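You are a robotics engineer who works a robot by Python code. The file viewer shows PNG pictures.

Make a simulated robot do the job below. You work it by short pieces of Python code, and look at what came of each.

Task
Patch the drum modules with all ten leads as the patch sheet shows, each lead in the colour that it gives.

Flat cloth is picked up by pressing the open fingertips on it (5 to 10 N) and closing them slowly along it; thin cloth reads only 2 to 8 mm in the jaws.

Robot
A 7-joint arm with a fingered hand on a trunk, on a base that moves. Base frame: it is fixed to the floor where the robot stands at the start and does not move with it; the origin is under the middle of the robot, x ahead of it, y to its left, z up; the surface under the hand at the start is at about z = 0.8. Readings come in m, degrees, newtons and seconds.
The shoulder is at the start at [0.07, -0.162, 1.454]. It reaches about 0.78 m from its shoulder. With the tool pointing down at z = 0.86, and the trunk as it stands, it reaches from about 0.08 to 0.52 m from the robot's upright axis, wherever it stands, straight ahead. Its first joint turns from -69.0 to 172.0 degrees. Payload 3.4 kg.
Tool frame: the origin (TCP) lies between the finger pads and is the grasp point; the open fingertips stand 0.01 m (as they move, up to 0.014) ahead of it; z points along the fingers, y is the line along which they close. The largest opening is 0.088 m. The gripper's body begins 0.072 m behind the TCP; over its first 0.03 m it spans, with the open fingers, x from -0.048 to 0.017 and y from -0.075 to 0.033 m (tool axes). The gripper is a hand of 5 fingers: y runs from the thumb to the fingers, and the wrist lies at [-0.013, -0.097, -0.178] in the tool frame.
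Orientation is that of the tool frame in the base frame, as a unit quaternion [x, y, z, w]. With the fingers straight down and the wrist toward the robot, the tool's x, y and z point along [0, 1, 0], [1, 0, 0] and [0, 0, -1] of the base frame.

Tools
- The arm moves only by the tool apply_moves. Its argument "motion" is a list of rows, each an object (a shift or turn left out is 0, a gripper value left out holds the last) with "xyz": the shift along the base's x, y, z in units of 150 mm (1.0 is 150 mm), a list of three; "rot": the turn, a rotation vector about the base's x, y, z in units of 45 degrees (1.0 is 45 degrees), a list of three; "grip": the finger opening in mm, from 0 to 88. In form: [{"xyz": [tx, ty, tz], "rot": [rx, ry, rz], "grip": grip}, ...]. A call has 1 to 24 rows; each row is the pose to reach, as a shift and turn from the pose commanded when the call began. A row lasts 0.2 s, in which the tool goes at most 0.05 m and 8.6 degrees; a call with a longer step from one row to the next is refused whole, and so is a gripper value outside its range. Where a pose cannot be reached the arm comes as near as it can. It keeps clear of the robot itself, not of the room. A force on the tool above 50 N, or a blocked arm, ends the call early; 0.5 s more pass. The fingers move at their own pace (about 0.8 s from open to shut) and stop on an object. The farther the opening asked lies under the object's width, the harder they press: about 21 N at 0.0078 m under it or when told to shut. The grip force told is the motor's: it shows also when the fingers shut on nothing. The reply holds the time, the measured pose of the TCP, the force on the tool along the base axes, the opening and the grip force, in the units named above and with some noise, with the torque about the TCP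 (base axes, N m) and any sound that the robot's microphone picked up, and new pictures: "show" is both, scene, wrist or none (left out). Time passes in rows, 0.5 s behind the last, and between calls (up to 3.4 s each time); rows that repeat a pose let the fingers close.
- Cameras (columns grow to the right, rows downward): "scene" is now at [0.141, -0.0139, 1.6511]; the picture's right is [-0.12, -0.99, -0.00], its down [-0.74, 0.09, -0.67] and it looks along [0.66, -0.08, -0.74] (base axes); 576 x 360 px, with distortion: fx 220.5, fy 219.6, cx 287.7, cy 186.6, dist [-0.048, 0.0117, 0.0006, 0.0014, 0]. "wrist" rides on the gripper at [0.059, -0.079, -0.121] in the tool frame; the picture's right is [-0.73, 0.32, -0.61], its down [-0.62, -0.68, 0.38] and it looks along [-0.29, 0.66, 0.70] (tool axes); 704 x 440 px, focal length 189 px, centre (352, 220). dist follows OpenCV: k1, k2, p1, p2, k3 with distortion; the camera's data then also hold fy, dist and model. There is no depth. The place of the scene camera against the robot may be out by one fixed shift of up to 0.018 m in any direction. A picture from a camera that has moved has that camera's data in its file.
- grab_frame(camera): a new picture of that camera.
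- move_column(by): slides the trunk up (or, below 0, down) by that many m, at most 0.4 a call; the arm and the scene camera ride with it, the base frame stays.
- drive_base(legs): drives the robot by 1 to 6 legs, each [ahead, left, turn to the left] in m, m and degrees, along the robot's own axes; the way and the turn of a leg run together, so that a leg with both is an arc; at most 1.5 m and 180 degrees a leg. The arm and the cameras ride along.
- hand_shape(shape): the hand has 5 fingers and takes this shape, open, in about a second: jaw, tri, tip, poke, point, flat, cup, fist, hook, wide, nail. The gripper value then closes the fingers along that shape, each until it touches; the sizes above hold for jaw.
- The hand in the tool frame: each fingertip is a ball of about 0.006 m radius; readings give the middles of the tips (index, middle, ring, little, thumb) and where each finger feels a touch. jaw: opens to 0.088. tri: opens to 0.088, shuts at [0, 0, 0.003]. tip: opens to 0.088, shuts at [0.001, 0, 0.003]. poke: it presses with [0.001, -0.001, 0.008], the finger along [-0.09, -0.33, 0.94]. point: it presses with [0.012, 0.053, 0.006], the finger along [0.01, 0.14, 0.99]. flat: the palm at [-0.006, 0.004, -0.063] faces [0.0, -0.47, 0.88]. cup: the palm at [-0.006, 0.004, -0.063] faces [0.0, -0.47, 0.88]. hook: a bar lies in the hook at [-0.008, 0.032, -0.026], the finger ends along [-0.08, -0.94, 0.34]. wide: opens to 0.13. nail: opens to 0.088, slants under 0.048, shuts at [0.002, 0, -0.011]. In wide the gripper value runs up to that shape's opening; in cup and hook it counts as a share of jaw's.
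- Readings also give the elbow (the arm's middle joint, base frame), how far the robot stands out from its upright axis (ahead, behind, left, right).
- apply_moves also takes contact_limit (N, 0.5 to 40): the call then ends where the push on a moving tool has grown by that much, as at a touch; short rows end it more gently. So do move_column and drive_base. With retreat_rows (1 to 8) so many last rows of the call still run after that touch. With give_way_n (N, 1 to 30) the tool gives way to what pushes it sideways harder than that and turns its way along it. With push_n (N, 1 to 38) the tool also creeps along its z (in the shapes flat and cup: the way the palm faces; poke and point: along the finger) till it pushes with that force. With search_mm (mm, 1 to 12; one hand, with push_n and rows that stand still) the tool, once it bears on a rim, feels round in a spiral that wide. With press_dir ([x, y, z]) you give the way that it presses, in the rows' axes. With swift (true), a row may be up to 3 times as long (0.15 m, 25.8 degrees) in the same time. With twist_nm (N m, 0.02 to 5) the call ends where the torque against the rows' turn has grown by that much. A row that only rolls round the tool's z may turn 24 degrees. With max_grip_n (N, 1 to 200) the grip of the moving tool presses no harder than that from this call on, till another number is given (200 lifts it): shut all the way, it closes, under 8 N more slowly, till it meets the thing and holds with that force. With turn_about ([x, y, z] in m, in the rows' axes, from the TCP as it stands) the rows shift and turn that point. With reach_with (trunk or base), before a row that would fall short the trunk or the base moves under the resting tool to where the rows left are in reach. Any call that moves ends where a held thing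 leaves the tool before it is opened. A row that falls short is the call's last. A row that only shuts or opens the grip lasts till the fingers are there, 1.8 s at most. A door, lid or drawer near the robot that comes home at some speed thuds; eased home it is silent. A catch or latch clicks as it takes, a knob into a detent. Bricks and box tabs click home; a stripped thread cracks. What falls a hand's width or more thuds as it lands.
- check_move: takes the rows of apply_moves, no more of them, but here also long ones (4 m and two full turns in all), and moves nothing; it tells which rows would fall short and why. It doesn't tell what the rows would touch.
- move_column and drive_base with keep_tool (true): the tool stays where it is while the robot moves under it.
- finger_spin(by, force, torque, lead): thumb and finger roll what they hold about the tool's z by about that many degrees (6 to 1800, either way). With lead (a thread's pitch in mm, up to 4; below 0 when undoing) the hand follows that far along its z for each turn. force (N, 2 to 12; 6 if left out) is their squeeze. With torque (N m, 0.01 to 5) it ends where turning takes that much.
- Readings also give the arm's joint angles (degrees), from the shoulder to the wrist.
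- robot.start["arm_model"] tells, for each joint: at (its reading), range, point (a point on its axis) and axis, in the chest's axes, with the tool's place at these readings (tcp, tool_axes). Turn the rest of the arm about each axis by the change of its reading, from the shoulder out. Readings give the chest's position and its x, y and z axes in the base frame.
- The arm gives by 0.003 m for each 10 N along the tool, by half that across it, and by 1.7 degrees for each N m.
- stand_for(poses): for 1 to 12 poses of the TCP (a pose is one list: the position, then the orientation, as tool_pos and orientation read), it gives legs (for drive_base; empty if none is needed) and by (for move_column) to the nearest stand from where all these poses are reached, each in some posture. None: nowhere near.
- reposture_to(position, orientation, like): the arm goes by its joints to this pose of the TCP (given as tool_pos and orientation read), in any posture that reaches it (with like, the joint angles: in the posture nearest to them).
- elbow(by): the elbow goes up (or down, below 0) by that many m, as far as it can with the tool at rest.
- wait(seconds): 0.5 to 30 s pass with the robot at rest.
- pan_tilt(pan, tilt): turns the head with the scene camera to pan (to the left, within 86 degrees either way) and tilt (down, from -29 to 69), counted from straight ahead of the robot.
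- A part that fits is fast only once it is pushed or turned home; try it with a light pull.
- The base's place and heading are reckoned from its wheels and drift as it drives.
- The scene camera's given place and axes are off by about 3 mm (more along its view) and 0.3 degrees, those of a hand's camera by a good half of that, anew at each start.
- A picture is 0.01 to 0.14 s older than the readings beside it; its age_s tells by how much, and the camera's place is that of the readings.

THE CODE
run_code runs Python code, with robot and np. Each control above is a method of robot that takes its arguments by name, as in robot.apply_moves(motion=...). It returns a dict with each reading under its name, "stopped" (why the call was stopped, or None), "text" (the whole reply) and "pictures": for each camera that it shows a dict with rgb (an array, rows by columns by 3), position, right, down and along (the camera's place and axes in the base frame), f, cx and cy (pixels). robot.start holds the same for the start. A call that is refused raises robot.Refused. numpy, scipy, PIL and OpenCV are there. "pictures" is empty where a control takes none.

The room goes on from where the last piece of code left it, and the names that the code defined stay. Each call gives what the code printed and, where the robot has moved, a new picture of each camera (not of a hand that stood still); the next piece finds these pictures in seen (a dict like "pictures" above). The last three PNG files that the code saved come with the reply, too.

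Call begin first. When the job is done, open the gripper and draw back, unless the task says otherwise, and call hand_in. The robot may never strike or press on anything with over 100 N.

Request:
begin()

```text
The code runs in /workdir/runs/start0.
clock: 0.0
tool_pos: [0.5161, -0.1824, 1.0267]
orientation: [0.707, 0.707, 0.0, 0.001]
force: [0.1, 0.0, -0.3]
wrist_torque: [-0.01, -0.01, -0.02]
grip_width: 0.0877
grasp_force: 0.0
shape: jaw
fingertips: [[0.0058, 0.0493, 0.0016], [-0.0101, 0.0504, 0.0023], [-0.0238, 0.0505, -0.0001], [-0.036, 0.0478, -0.0159], [-0.0002, -0.0498, 0.0002]]
joint angles: [18.5, 29.9, -30.1, 94.5, 16.2, -63.6, 31.8]
elbow: [0.1805, -0.3038, 1.2011]
trunk travel left (down, up): [-0.94, 0.0]
robot x, y, heading: [-0.003, 0.0017, -0.1]
stands out: [0.581, 0.261, 0.261, 0.38]
chest position: [0.0003, -0.003, 1.4549]
chest axes: [[1.0, 0.0, -0.0005], [0.0, 1.0, 0.0016], [0.0005, -0.0016, 1.0]]
head pan, tilt: [-7.1, 48.0]
at 0 s; pictures: scene, wrist
```

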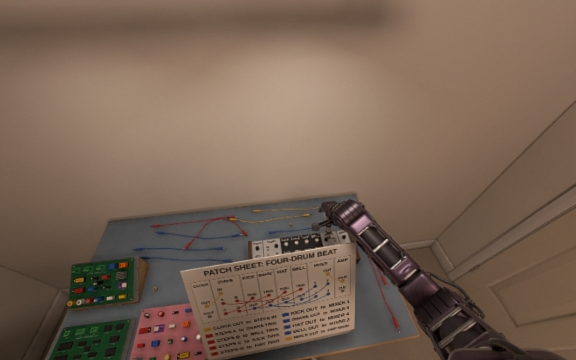

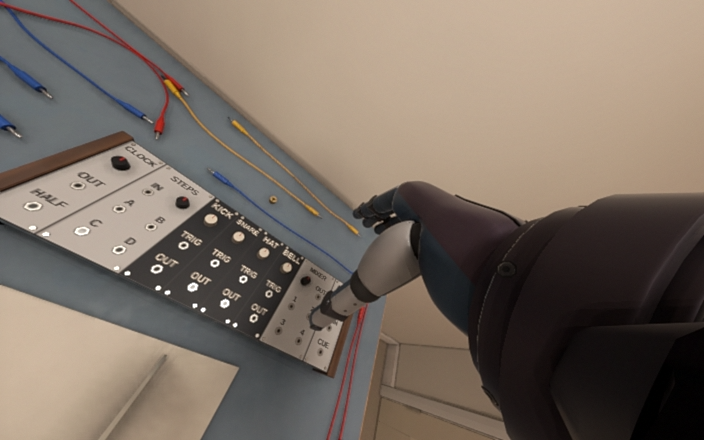

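```python
from PIL import Image
import cv2, json
print(robot.start.keys())
print(robot.start['arm_model'])
for k,v in robot.start['pictures'].items():
    print(k,{a:b for a,b in v.items() if a!='rgb'})
s=robot.start['pictures']['scene']['rgb']
Image.fromarray(s[170:360,30:430]).resize((1600,760),Image.LANCZOS).save('a.png')
Image.fromarray(s[240:360,170:370]).resize((1600,960),Image.LANCZOS).save('b.png')
```

```text
dict_keys(['stopped', 'text', 'clock', 'tool_pos', 'orientation', 'force', 'wrist_torque', 'grip_width', 'grasp_force', 'shape', 'fingertips', 'joint angles', 'elbow', 'trunk travel left (down, up)', 'robot x, y, heading', 'stands out', 'chest position', 'chest axes', 'head pan, tilt', 'pictures', 'arm_model'])
{'at': [18.54, 29.9, -30.06, 94.49, 16.22, -63.6, 31.78], 'range': [[-66.0, 170.0], [-23.0, 147.0], [-147.0, 147.0], [2.0, 144.0], [-164.0, 164.0], [-81.0, 81.0], [-172.0, 172.0]], 'point': [[0.0693, -0.0928, 0.0002], [0.0693, -0.1594, 0.0003], [0.0949, -0.2057, -0.0758], [0.1802, -0.3014, -0.2522], [0.2632, -0.2752, -0.2669], [0.4187, -0.1914, -0.2488], [0.4518, -0.1915, -0.2927]], 'axis': [[0.0, -1.0, 0.0016], [-0.9479, -0.0005, -0.3185], [0.2761, -0.4998, -0.8209], [0.3374, -0.7493, 0.5697], [0.8756, 0.4721, 0.1024], [0.4206, -0.8492, 0.3192], [0.6023, -0.0018, -0.7983]], 'slides': [False, False, False, False, False, False, False], 'tcp': [0.5156, -0.1792, -0.4266], 'tool_axes': [[-0.0003, 1.0, -0.0025], [1.0, 0.0003, 0.0006], [0.0006, -0.0025, -1.0]]}
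scene {'position': array([ 0.141 , -0.0139,  1.6511]), 'right': array([-0.1239, -0.9923, -0.0015]), 'down': array([-0.7378,  0.0932, -0.6686]), 'along': array([ 0.6636, -0.0817, -0.7436]), 'f': 220.5, 'cx': 287.7, 'cy': 186.6, 'fy': 219.6, 'dist': array([-0.048 ,  0.0117,  0.0006,  0.0014,  0.    ]), 'model': 'radial', 'age_s': 0.026}
wrist {'position': array([ 0.4371, -0.1238,  1.1469]), 'right': array([ 0.3231, -0.7273,  0.6054]), 'down': array([-0.682 , -0.6225, -0.3839]), 'along': array([ 0.6561, -0.2888, -0.6971]), 'f': 188.7, 'cx': 352.0, 'cy': 220.0, 'age_s': 0.04}
at 0 s; pictures: a.png, b.png
```

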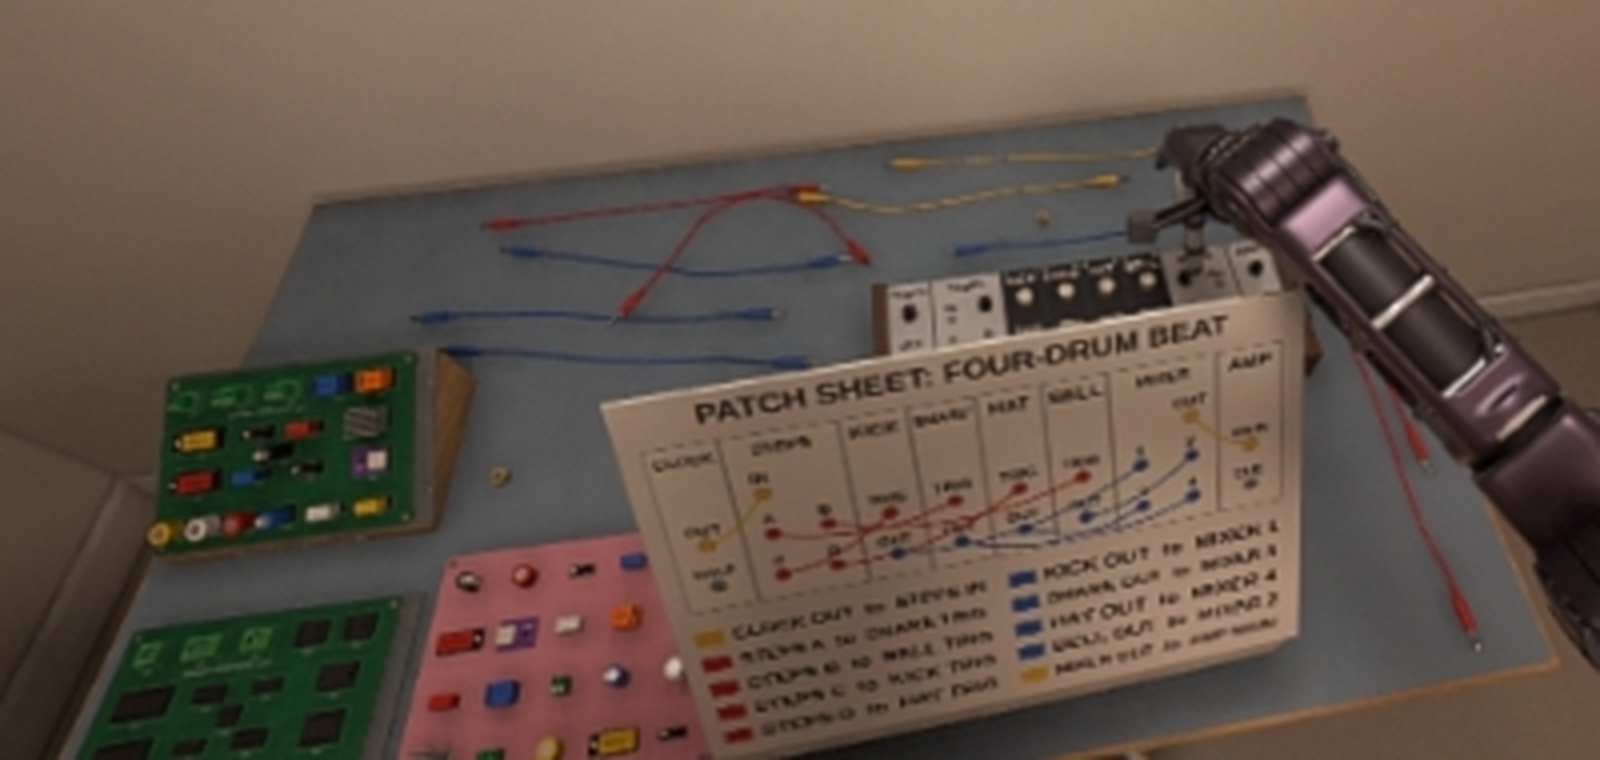

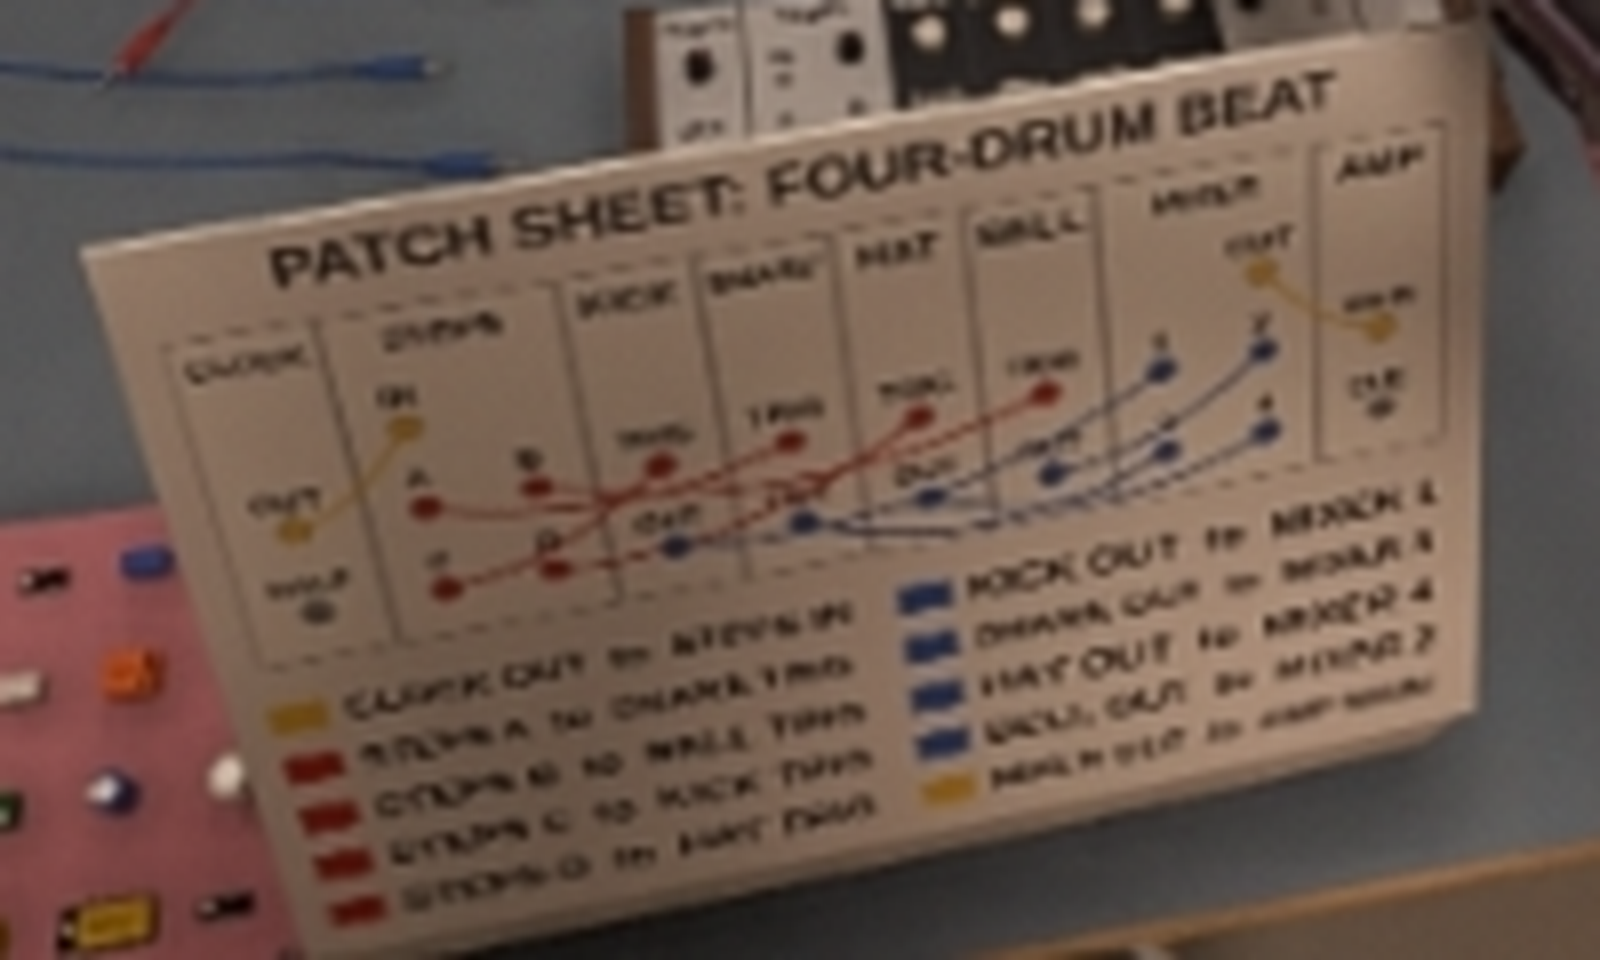

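```python
from scipy.spatial.transform import Rotation as Rot
import pickle,os
def camK(p):
    K=np.array([[p['f'],0,p['cx']],[0,p.get('fy',p['f']),p['cy']],[0,0,1.]])
    d=np.array(p.get('dist',np.zeros(5)),float)
    return K,d
def camR(p):
    R=np.array([p['right'],p['down'],p['along']],float)
    u,s,vt=np.linalg.svd(R); return u@vt
def proj(p,P):
    P=np.atleast_2d(np.array(P,float)); K,d=camK(p)
    X=(P-np.array(p['position']))@camR(p).T
    x=X[:,0]/X[:,2]; y=X[:,1]/X[:,2]; r2=x*x+y*y
    k=1+d[0]*r2+d[1]*r2**2+d[4]*r2**3
    xd=x*k+2*d[2]*x*y+d[3]*(r2+2*x*x); yd=y*k+d[2]*(r2+2*y*y)+2*d[3]*x*y
    uv=np.stack([K[0,0]*xd+K[0,2],K[1,1]*yd+K[1,2]],1)
    uv[X[:,2]<=0.005]=-1e4
    return uv
def ray(p,uv):
    K,d=camK(p)
    n=cv2.undistortPoints(np.array(uv,float).reshape(-1,1,2),K,d).reshape(-1,2)
    v=np.c_[n,np.ones(len(n))]@camR(p)
    return v/np.linalg.norm(v,axis=1,keepdims=True)
def onz(p,uv,z):
    v=ray(p,uv); o=np.array(p['position'])
    return o+v*((z-o[2])/v[:,2])[:,None]
def tri(obs):
    A=np.zeros((3,3)); b=np.zeros(3)
    for p,uv in obs:
        v=ray(p,uv)[0]; M=np.eye(3)-np.outer(v,v); A+=M; b+=M@np.array(p['position'])
    X=np.linalg.solve(A,b)
    return X,[np.round(proj(p,X)[0]-np.array(uv),1) for p,uv in obs]
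def topview(p,x0,x1,y0,y1,z,res=0.001,grid=0.05):
    xs=np.arange(x1,x0,-res); ys=np.arange(y1,y0,-res)
    X,Y=np.meshgrid(xs,ys,indexing='ij')
    uv=proj(p,np.stack([X.ravel(),Y.ravel(),np.full(X.size,z)],1)).reshape(X.shape+(2,)).astype(np.float32)
    im=cv2.remap(p['rgb'],uv[...,0],uv[...,1],cv2.INTER_CUBIC)
    im=np.ascontiguousarray(im)
    if grid:
        for x in np.arange(np.ceil(x0/grid)*grid,x1,grid):
            r=int(round((x1-x)/res)); cv2.putText(im,'%.2f'%x,(0,r),0,0.4,(255,255,255),1)
            for y in np.arange(np.ceil(y0/grid)*grid,y1,grid):
                c=int(round((y1-y)/res)); cv2.drawMarker(im,(c,r),(255,255,255),cv2.MARKER_CROSS,5,1)
        for y in np.arange(np.ceil(y0/grid)*grid,y1,grid):
            c=int(round((y1-y)/res)); cv2.putText(im,'%.2f'%y,(c-15,12),0,0.4,(255,255,255),1)
    return im
def save(im,n): Image.fromarray(im).save(n)
def crop(p,u0,v0,u1,v1,s,n,ticks=True,gain=1.0):
    im=p['rgb'] if isinstance(p,dict) else p
    M=np.array([[s,0,-u0*s],[0,s,-v0*s]],float)
    c=cv2.warpAffine(im,M,(int((u1-u0)*s),int((v1-v0)*s)),flags=cv2.INTER_CUBIC)
    if gain!=1: c=np.clip(c.astype(float)*gain,0,255).astype(np.uint8)
    if ticks:
        st=10 if s>=5 else (20 if s>=3 else 50)
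        for u in range(int(np.ceil(u0/st)*st),int(u1),st):
            x=int((u-u0)*s); cv2.line(c,(x,0),(x,6),(0,255,0),1); cv2.putText(c,str(u),(x-12,18),0,0.4,(0,255,0),1)
        for v in range(int(np.ceil(v0/st)*st),int(v1),st):
            y=int((v-v0)*s); cv2.line(c,(0,y),(6,y),(0,255,0),1); cv2.putText(c,str(v),(8,y+4),0,0.4,(0,255,0),1)
    if n: save(c,n)
    return c
S0=robot.start['pictures']['scene']; W0=robot.start['pictures']['wrist']
r=robot.pan_tilt(pan=0,tilt=69)
print(r['text'])
S1=r['pictures']['scene']
crop(S1,100,60,500,330,4,'a.png',gain=1.3)
save(topview(S1,0.1,1.0,-0.6,0.8,0.8),'b.png')
```

```text
clock: 1.2
tool_pos: [0.5164, -0.1824, 1.0268]
orientation: [0.707, 0.707, 0.0, -0.001]
force: [0.1, -0.4, 0.3]
wrist_torque: [0.03, 0.0, 0.01]
grip_width: 0.0877
grasp_force: 0.0
shape: jaw
fingertips: [[0.0058, 0.0493, 0.0016], [-0.0101, 0.0504, 0.0023], [-0.0238, 0.0505, -0.0001], [-0.036, 0.0478, -0.0159], [-0.0002, -0.0498, 0.0002]]
joint angles: [18.6, 29.9, -30.0, 94.4, 16.3, -63.6, 31.7]
elbow: [0.1805, -0.3038, 1.2011]
trunk travel left (down, up): [-0.94, 0.0]
robot x, y, heading: [-0.003, 0.0017, -0.1]
stands out: [0.581, 0.261, 0.261, 0.38]
chest position: [0.0003, -0.003, 1.4549]
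chest axes: [[1.0, 0.0, -0.0005], [0.0, 1.0, 0.0016], [0.0005, -0.0016, 1.0]]
head pan, tilt: [0.1, 68.8]
at 1 s; pictures: scene, wrist, a.png, b.png
```

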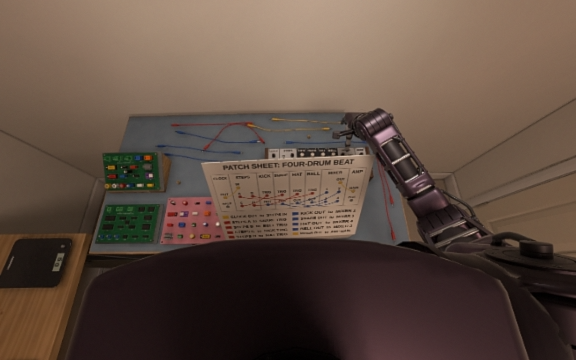

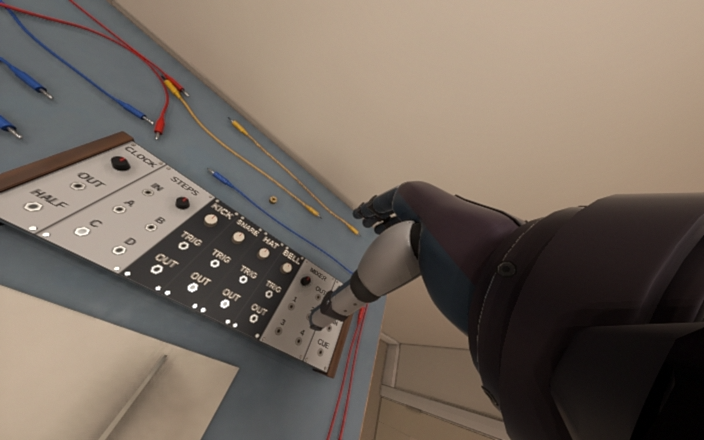

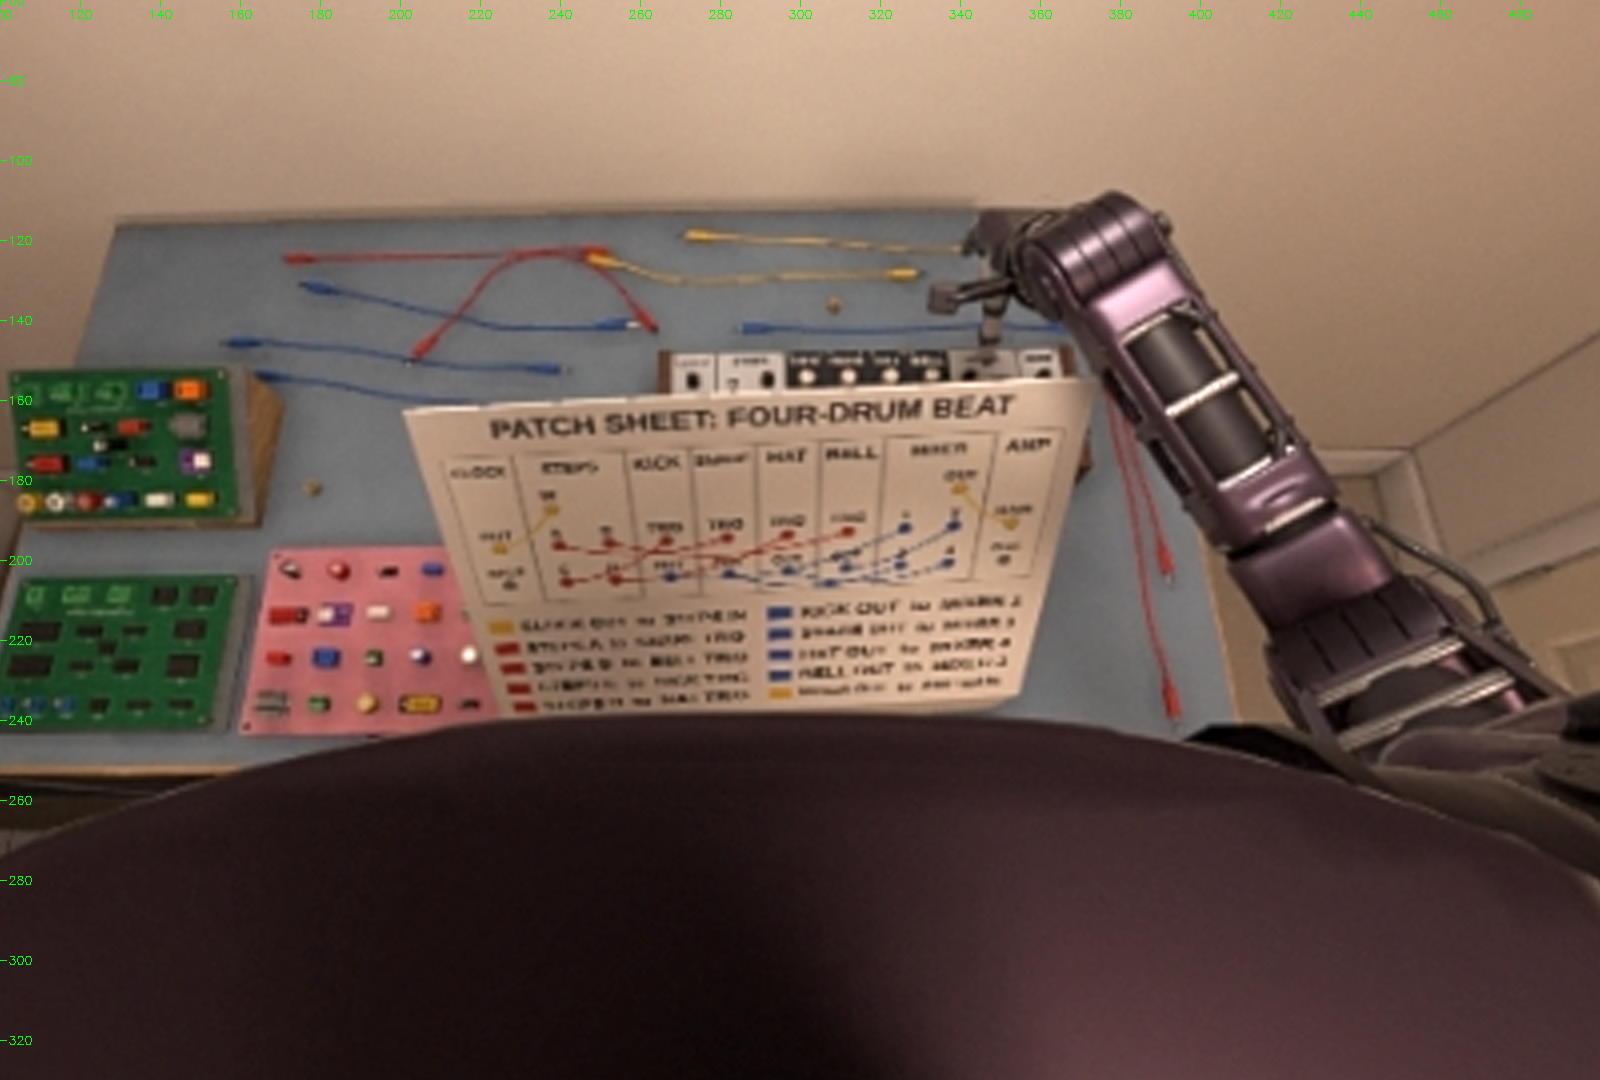

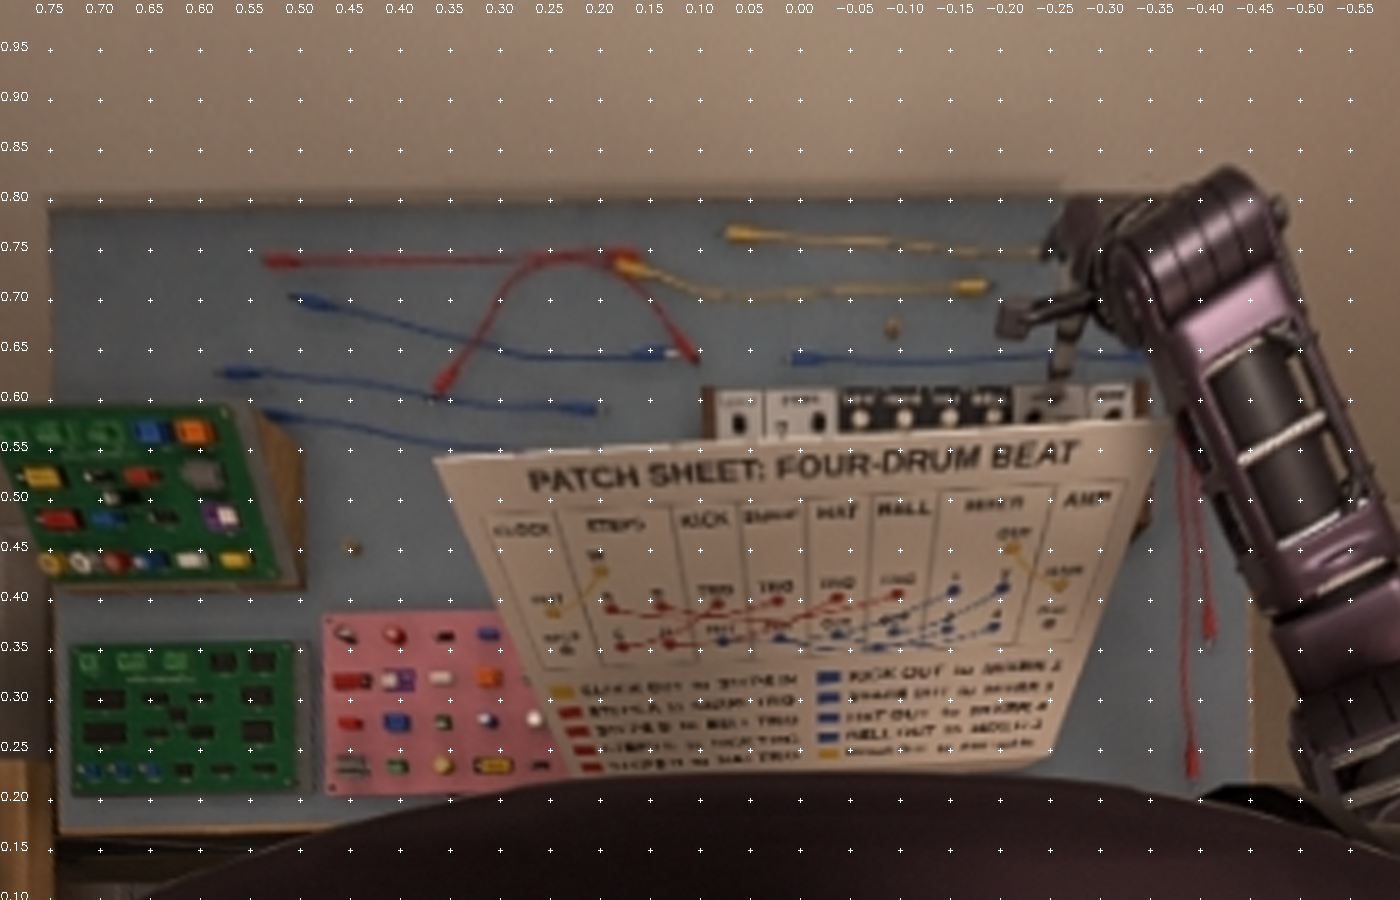

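```python
np.set_printoptions(precision=4,suppress=True,linewidth=160)
AM=robot.start['arm_model']
last=r
def upd(r):
    global last
    last=r; return r
def cur():
    return np.array(last['tool_pos']),Rot.from_quat(last['orientation'])
CMD={'p':np.array(robot.start['tool_pos']),'R':Rot.from_quat(robot.start['orientation'])}
def brief(r):
    print('t',r['clock'],'pos',r['tool_pos'],'q',r['orientation'],'F',r['force'],'grip',r['grip_width'],r['grasp_force'],'J',r['joint angles'],'elb',r['elbow'],'stop',r['stopped'])
r=upd(robot.apply_moves(motion=[{'xyz':[0,0,0.03*i/0.15]} for i in range(1,7)],show='both'))
print(r['text'])
W1=r['pictures']['wrist']; S2=r['pictures']['scene']
for nm,uv in dict(corner=(450,175),rw=(576,245)).items():
    print(nm,onz(S1,[uv],0.0))
```

```text
clock: 3.0
tool_pos: [0.5172, -0.183, 1.2046]
orientation: [0.707, 0.707, 0.0, -0.001]
force: [0.1, 0.1, -0.8]
wrist_torque: [0.02, 0.01, 0.02]
grip_width: 0.0877
grasp_force: 0.1
shape: jaw
fingertips: [[0.0058, 0.0493, 0.0016], [-0.0101, 0.0504, 0.0023], [-0.0238, 0.0505, -0.0001], [-0.036, 0.0478, -0.0159], [-0.0002, -0.0498, 0.0002]]
joint angles: [51.0, 50.3, -53.2, 114.5, 40.4, -81.2, 52.6]
elbow: [0.2521, -0.3848, 1.3333]
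joints allow a turn about the tool's z of: [100.0, -120.0]
trunk travel left (down, up): [-0.94, 0.0]
robot x, y, heading: [-0.003, 0.0017, -0.1]
stands out: [0.582, 0.261, 0.261, 0.461]
chest position: [0.0005, -0.0033, 1.4552]
chest axes: [[1.0, 0.0, -0.0006], [0.0, 1.0, 0.0018], [0.0006, -0.0018, 1.0]]
head pan, tilt: [0.1, 68.8]
corner [[ 0.8469 -1.3338  0.    ]]
rw [[ 0.2772 -2.1427 -0.    ]]
at 3 s; pictures: scene, wrist
```

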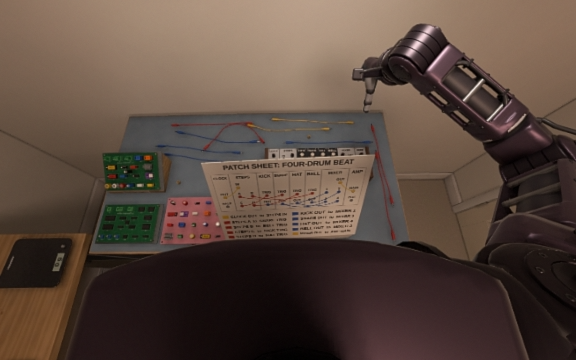

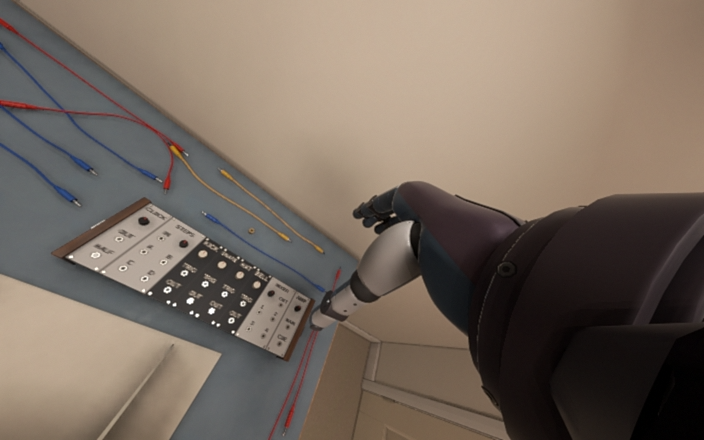

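```python
crop(W0,0,110,400,400,4,'a.png',gain=1.2)
crop(W1,30,170,350,400,5,'b.png',gain=1.2)
crop(S2,190,100,410,250,7,'c.png',gain=1.3)
```

```text
at 3 s; pictures: a.png, b.png, c.png
```

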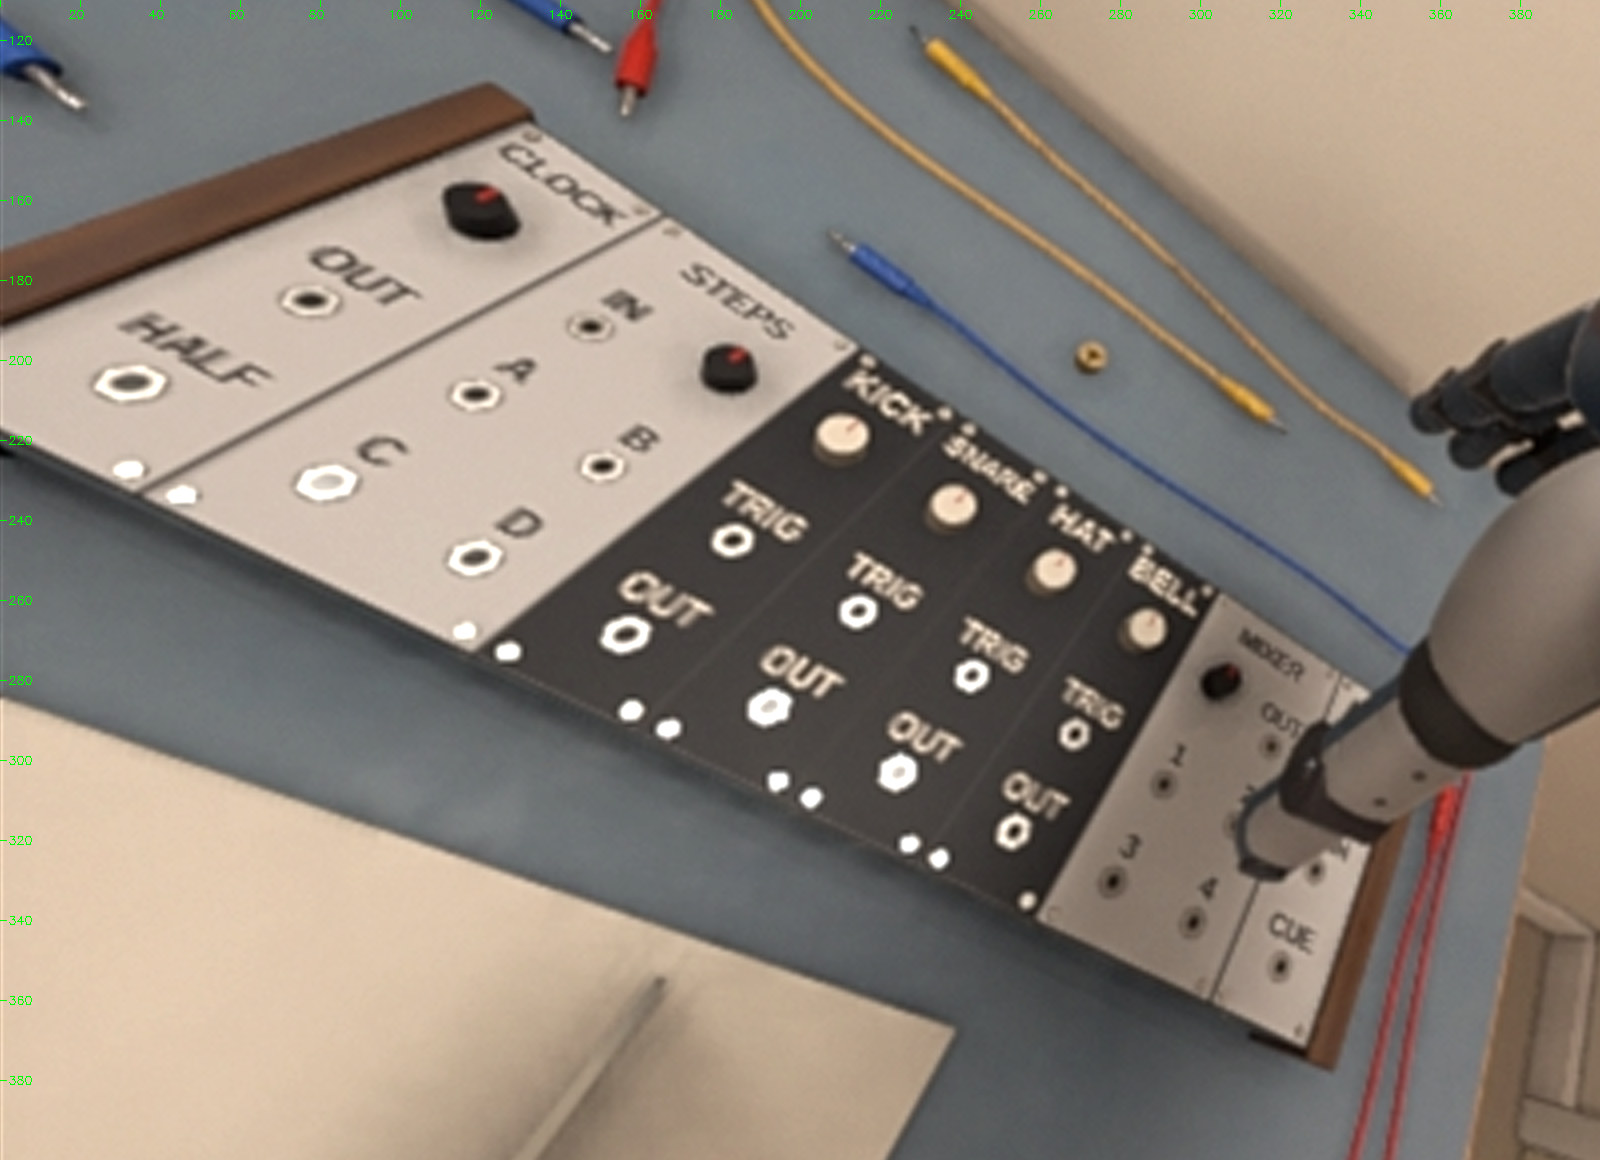

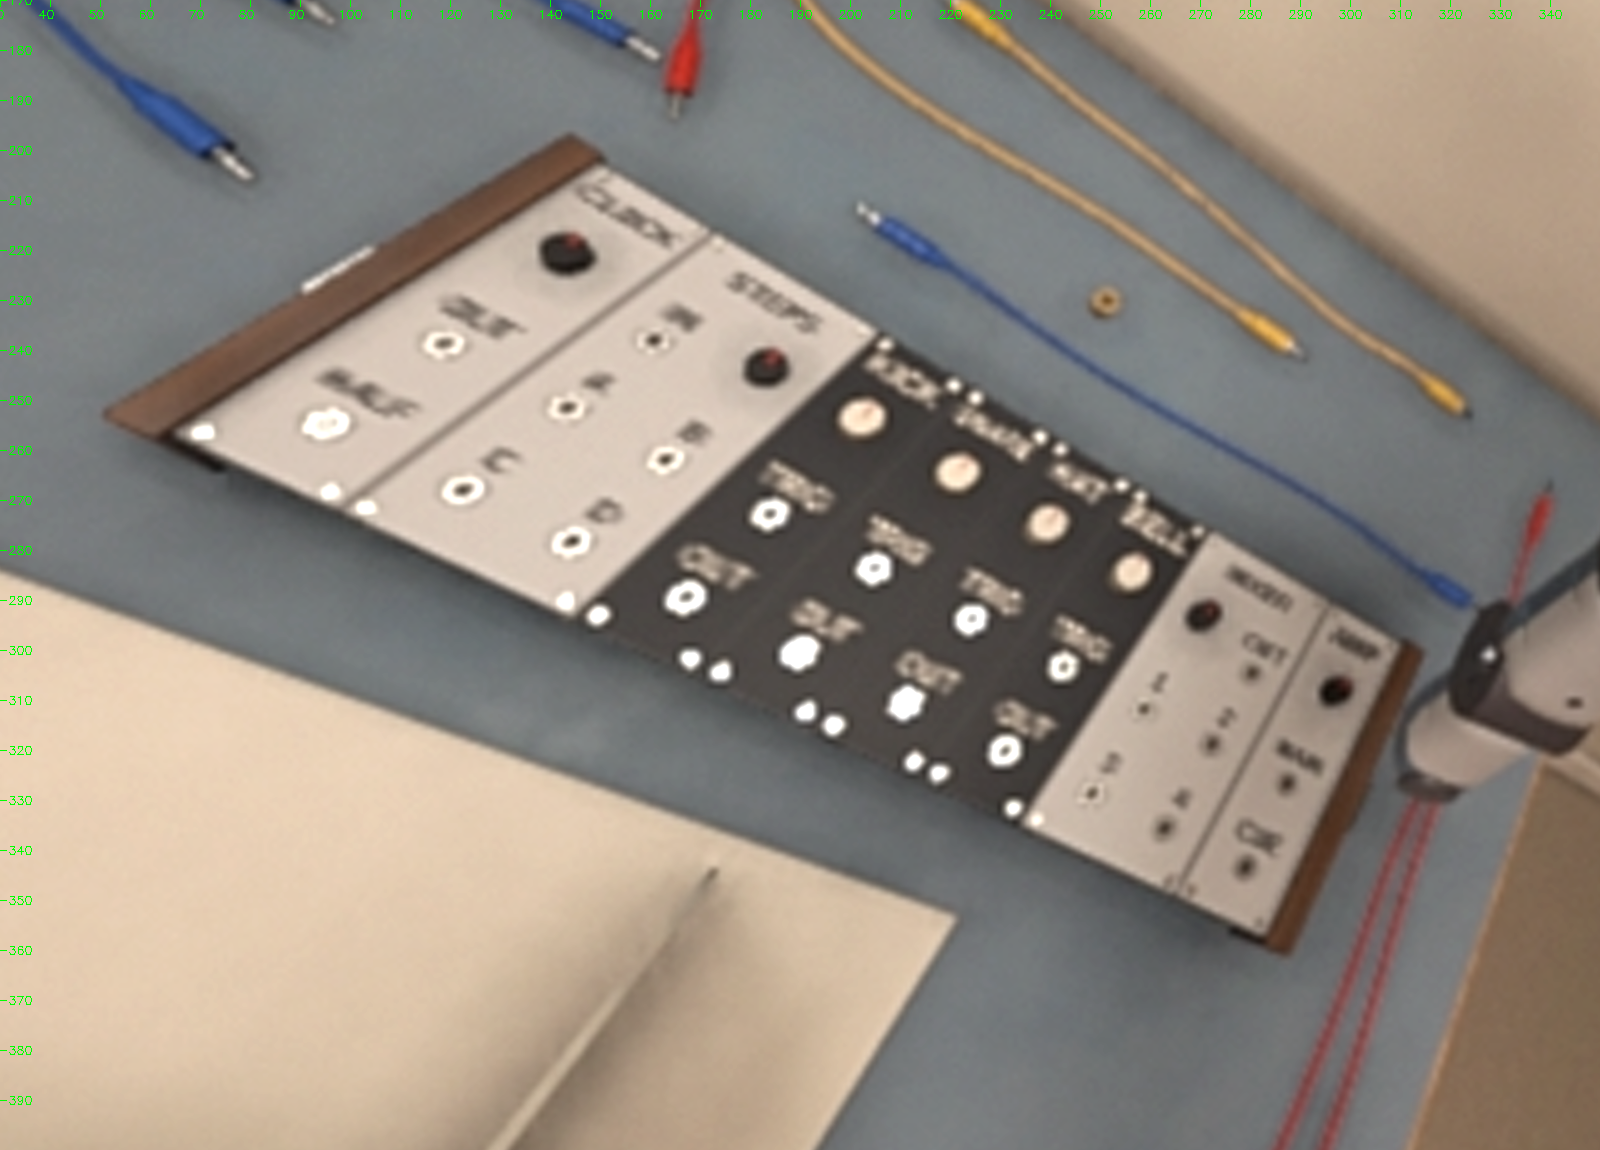

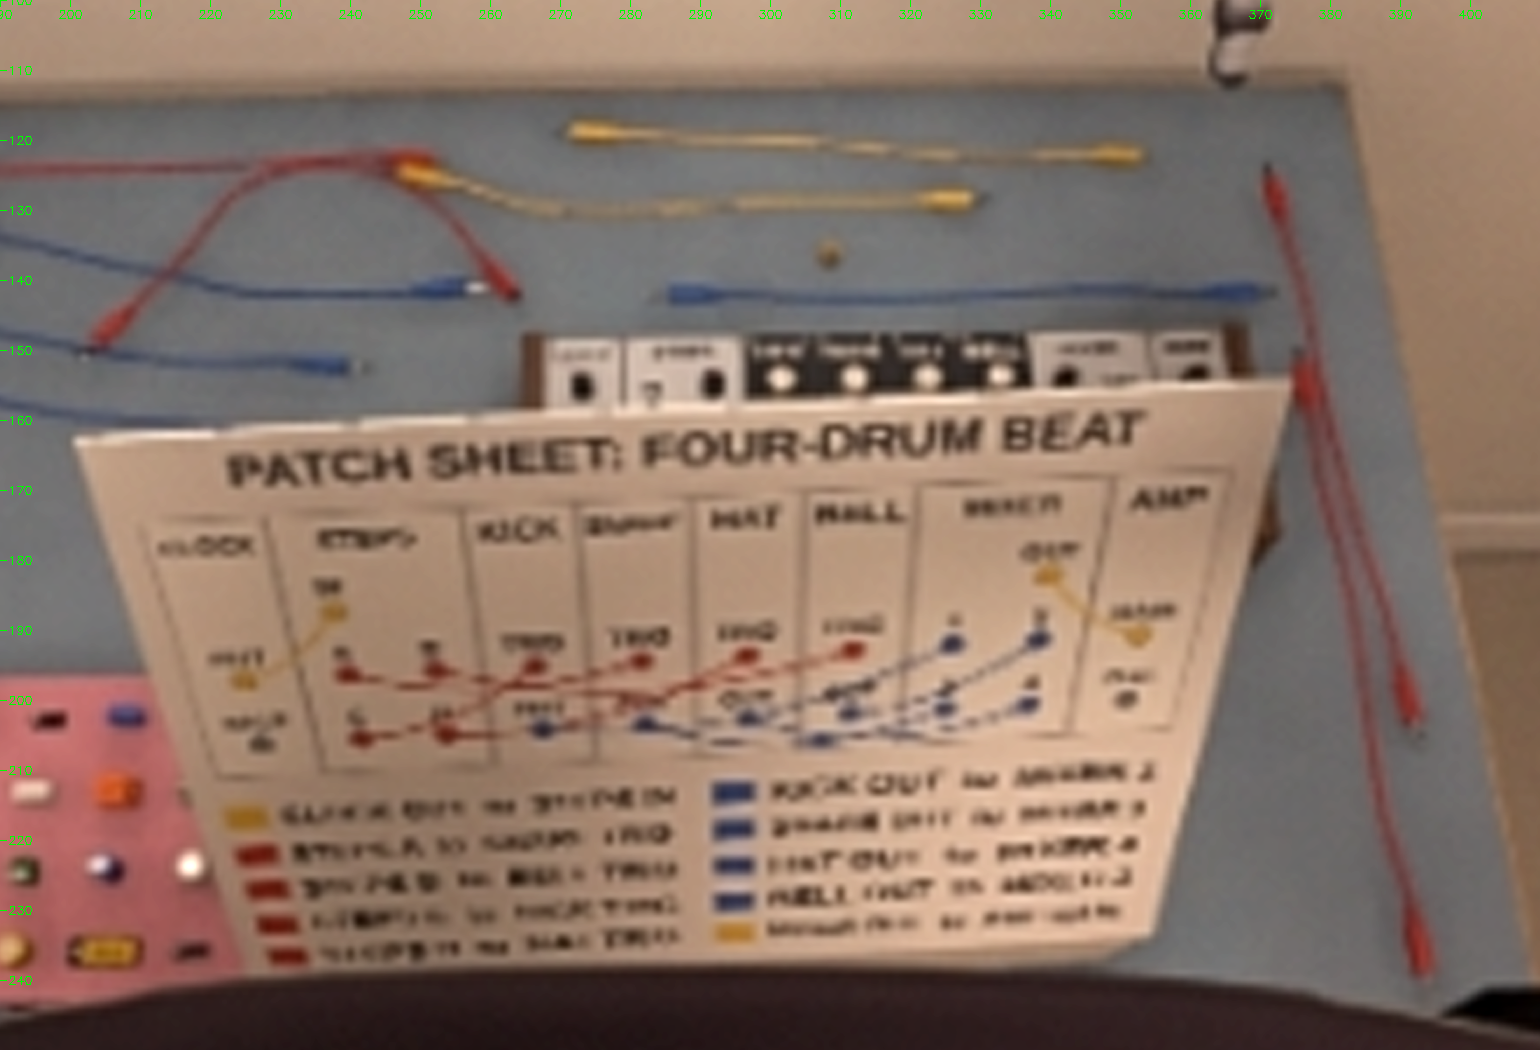

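```python
def c0(x,y): return (x/4,110+y/4)
def c1(x,y): return (30+x/5,170+y/5)
pairs={'CLK_OUT':((311,301),(444,344)),'HALF':((131,383),(327,423)),'IN':((591,327),(654,340)),'A':((476,395),(568,407)),'B':((603,466),(666,459)),'C':((327,483),(463,490)),'D':((474,558),(572,541)),
'K_T':((733,540),(770,514)),'K_O':((626,635),(686,597)),'S_T':((858,611),(874,568)),'S_O':((769,707),(799,653)),'H_T':((972,676),(971,619)),'H_O':((898,773),(906,703)),'B_T':((1074,734),(1063,667)),'B_O':((1014,832),(1005,750)),
'M1':((1164,784),(1144,709)),'M3':((1113,881),(1092,793)),'M4':((1193,921),(1164,828)),'M_OUT':((1271,747),(1252,672)),'MAIN':((1316,870),(1287,783)),'CUE':((1280,967),(1245,866)),
'cheekBL':((490,84),(572,134)),'cheekFR':((1333,1068),(1288,953)),'plate':((957,1028),(958,917)),'strut':((660,982),(712,873)),'nut':((1091,356),(1105,300)),'bluetip':((832,234),(858,206))}
J0={}
for k,(a,b) in pairs.items():
    X,e=tri([(W0,c0(*a)),(W1,c1(*b))]); J0[k]=X; print(k,X,e)
from scipy.optimize import least_squares
def c2(x,y): return (190+x/7,100+y/7)
TL,TR,BR=c2(75,437),c2(1292,377),c2(1153,935)
def sheet(v):
    x,y,yaw,lean,w,h=v
    ey=np.array([-np.sin(yaw),np.cos(yaw),0]); ex=np.array([np.cos(yaw),np.sin(yaw),0])
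    up=ex*np.sin(lean)+np.array([0,0,np.cos(lean)])
    br=np.array([x,y,0.803]); return np.array([br+ey*w+up*h,br+up*h,br,br+ey*w])
def res(v):
    P=sheet(v); uv=proj(S2,P)
    a=np.array(c2(75,437)); b=np.array(c2(243,975)); n=np.array([-(b-a)[1],(b-a)[0]]); n/=np.linalg.norm(n)
    return np.r_[(uv[:3]-np.array([TL,TR,BR])).ravel(),(uv[3]-a)@n]
s=least_squares(res,[0.24,-0.24,0,0.4,0.47,0.3]); print(s.x,s.fun); print(sheet(s.x))
```

```text
CLK_OUT [0.5005 0.0508 0.8481] [array([ 2.3, -0.4]), array([-1.3,  0.5])]
HALF [0.4669 0.0493 0.8502] [array([ 2.7, -0.9]), array([-1.4,  0.7])]
IN [0.5343 0.0141 0.843 ] [array([ 1.9, -0.1]), array([-1.2,  0.2])]
A [0.502  0.0127 0.845 ] [array([ 2.3, -0.5]), array([-1.4,  0.5])]
B [ 0.5026 -0.0211  0.8452] [array([ 2. , -0.4]), array([-1.3,  0.4])]
C [0.4674 0.0095 0.8514] [array([ 2.3, -0.9]), array([-1.2,  0.7])]
D [ 0.4682 -0.0236  0.8518] [array([ 2.4, -1. ]), array([-1.4,  0.8])]
K_T [ 0.5043 -0.0584  0.8394] [array([ 1.7, -0.2]), array([-1.2,  0.2])]
K_O [ 0.4692 -0.0606  0.8476] [array([ 2.1, -0.8]), array([-1.3,  0.6])]
S_T [ 0.5085 -0.0984  0.8204] [array([1.2, 0.2]), array([-0.8, -0.1])]
S_O [ 0.4714 -0.0999  0.8299] [array([ 1.7, -0.2]), array([-1.1,  0.2])]
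H_T [ 0.5121 -0.1427  0.805 ] [array([0.2, 0.2]), array([-0.1, -0.1])]
H_O [ 0.4786 -0.1458  0.7596] [array([0. , 0.1]), array([-0. , -0.1])]
B_T [ 0.5125 -0.1874  0.8079] [array([-0. , -0.1]), array([0. , 0.1])]
B_O [ 0.4757 -0.189   0.804 ] [array([ 0.1, -0.8]), array([-0.1,  0.6])]
M1 [ 0.5112 -0.2266  0.8205] [array([-0. , -0.4]), array([-0. ,  0.3])]
M3 [ 0.4752 -0.2276  0.8195] [array([ 0.2, -0.8]), array([-0.2,  0.5])]
M4 [ 0.4753 -0.261   0.8268] [array([ 0.2, -0.8]), array([-0.2,  0.5])]
M_OUT [ 0.5451 -0.2607  0.824 ] [array([-0.1, -0.6]), array([0. , 0.4])]
MAIN [ 0.511  -0.3004  0.8312] [array([ 0.1, -0.8]), array([-0.1,  0.6])]
CUE [ 0.4755 -0.3003  0.8322] [array([ 0.3, -1.2]), array([-0.3,  0.8])]
cheekBL [0.5805 0.0906 0.8435] [array([2.4, 0.2]), array([-1.5,  0.2])]
cheekFR [ 0.455  -0.334   0.8386] [array([ 0.4, -1.4]), array([-0.4,  0.9])]
plate [ 0.4203 -0.2155  0.781 ] [array([ 1. , -1.2]), array([-0.7,  0.8])]
strut [ 0.4111 -0.1275  0.88  ] [array([1.4, 0.4]), array([-0.8, -0.3])]
nut [ 0.6725 -0.0908  0.7884] [array([0.4, 0.2]), array([-0.3, -0.2])]
bluetip [0.6388 0.0221 0.7914] [array([1. , 0.2]), array([-0.7, -0.1])]
[ 0.2441 -0.2502  0.0539  0.5389  0.4781  0.3365] [-0.2421 -0.1114 -0.2072  0.1351  0.2873  0.0672 -0.3261]
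[[ 0.3908  0.2365  1.0918]
 [ 0.4166 -0.2409  1.0918]
 [ 0.2441 -0.2502  0.803 ]
 [ 0.2184  0.2272  0.803 ]]
at 3 s; pictures: none, as the robot has not moved
```

```python
import time
ims=[]
for pan,tilt in [(-86,50),(-50,60),(86,50),(50,60)]:
    r=upd(robot.pan_tilt(pan=pan,tilt=tilt)); ims.append(r['pictures']['scene'])
LOOK0=ims
im=np.vstack([np.hstack([ims[0]['rgb'],ims[1]['rgb']]),np.hstack([ims[2]['rgb'],ims[3]['rgb']])])
save(cv2.resize(np.clip(im*1.3,0,255).astype(np.uint8),None,fx=1.4,fy=1.4,interpolation=cv2.INTER_CUBIC),'a.png')
for sh in ['tip','tri','nail','jaw']:
    r=upd(robot.hand_shape(shape=sh)); print(sh,r['grip_width'],r['fingertips'])
r=upd(robot.pan_tilt(pan=0,tilt=50))
```

```text
tip 0.0862 [[0.0004, 0.0487, 0.0006], [-0.0072, -0.0036, -0.0377], [-0.0203, -0.006, -0.0438], [-0.0308, -0.0076, -0.0465], [-0.0002, -0.0498, 0.0002]]
tri 0.0853 [[0.007, 0.0461, 0.003], [-0.0083, 0.0452, 0.0034], [-0.0209, -0.0061, -0.0464], [-0.0312, -0.008, -0.0517], [-0.0002, -0.0498, 0.0002]]
nail 0.0858 [[0.0005, 0.0478, 0.0019], [-0.0086, -0.0024, -0.0379], [-0.0209, -0.0061, -0.0464], [-0.0318, -0.0068, -0.0519], [-0.0002, -0.0498, 0.0002]]
jaw 0.0848 [[0.0045, 0.0459, 0.0031], [-0.0088, 0.0457, 0.0025], [-0.0236, 0.0417, 0.0013], [-0.0369, 0.0391, -0.0122], [-0.0002, -0.0498, 0.0002]]
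at 16 s; pictures: scene, wrist, a.png
```

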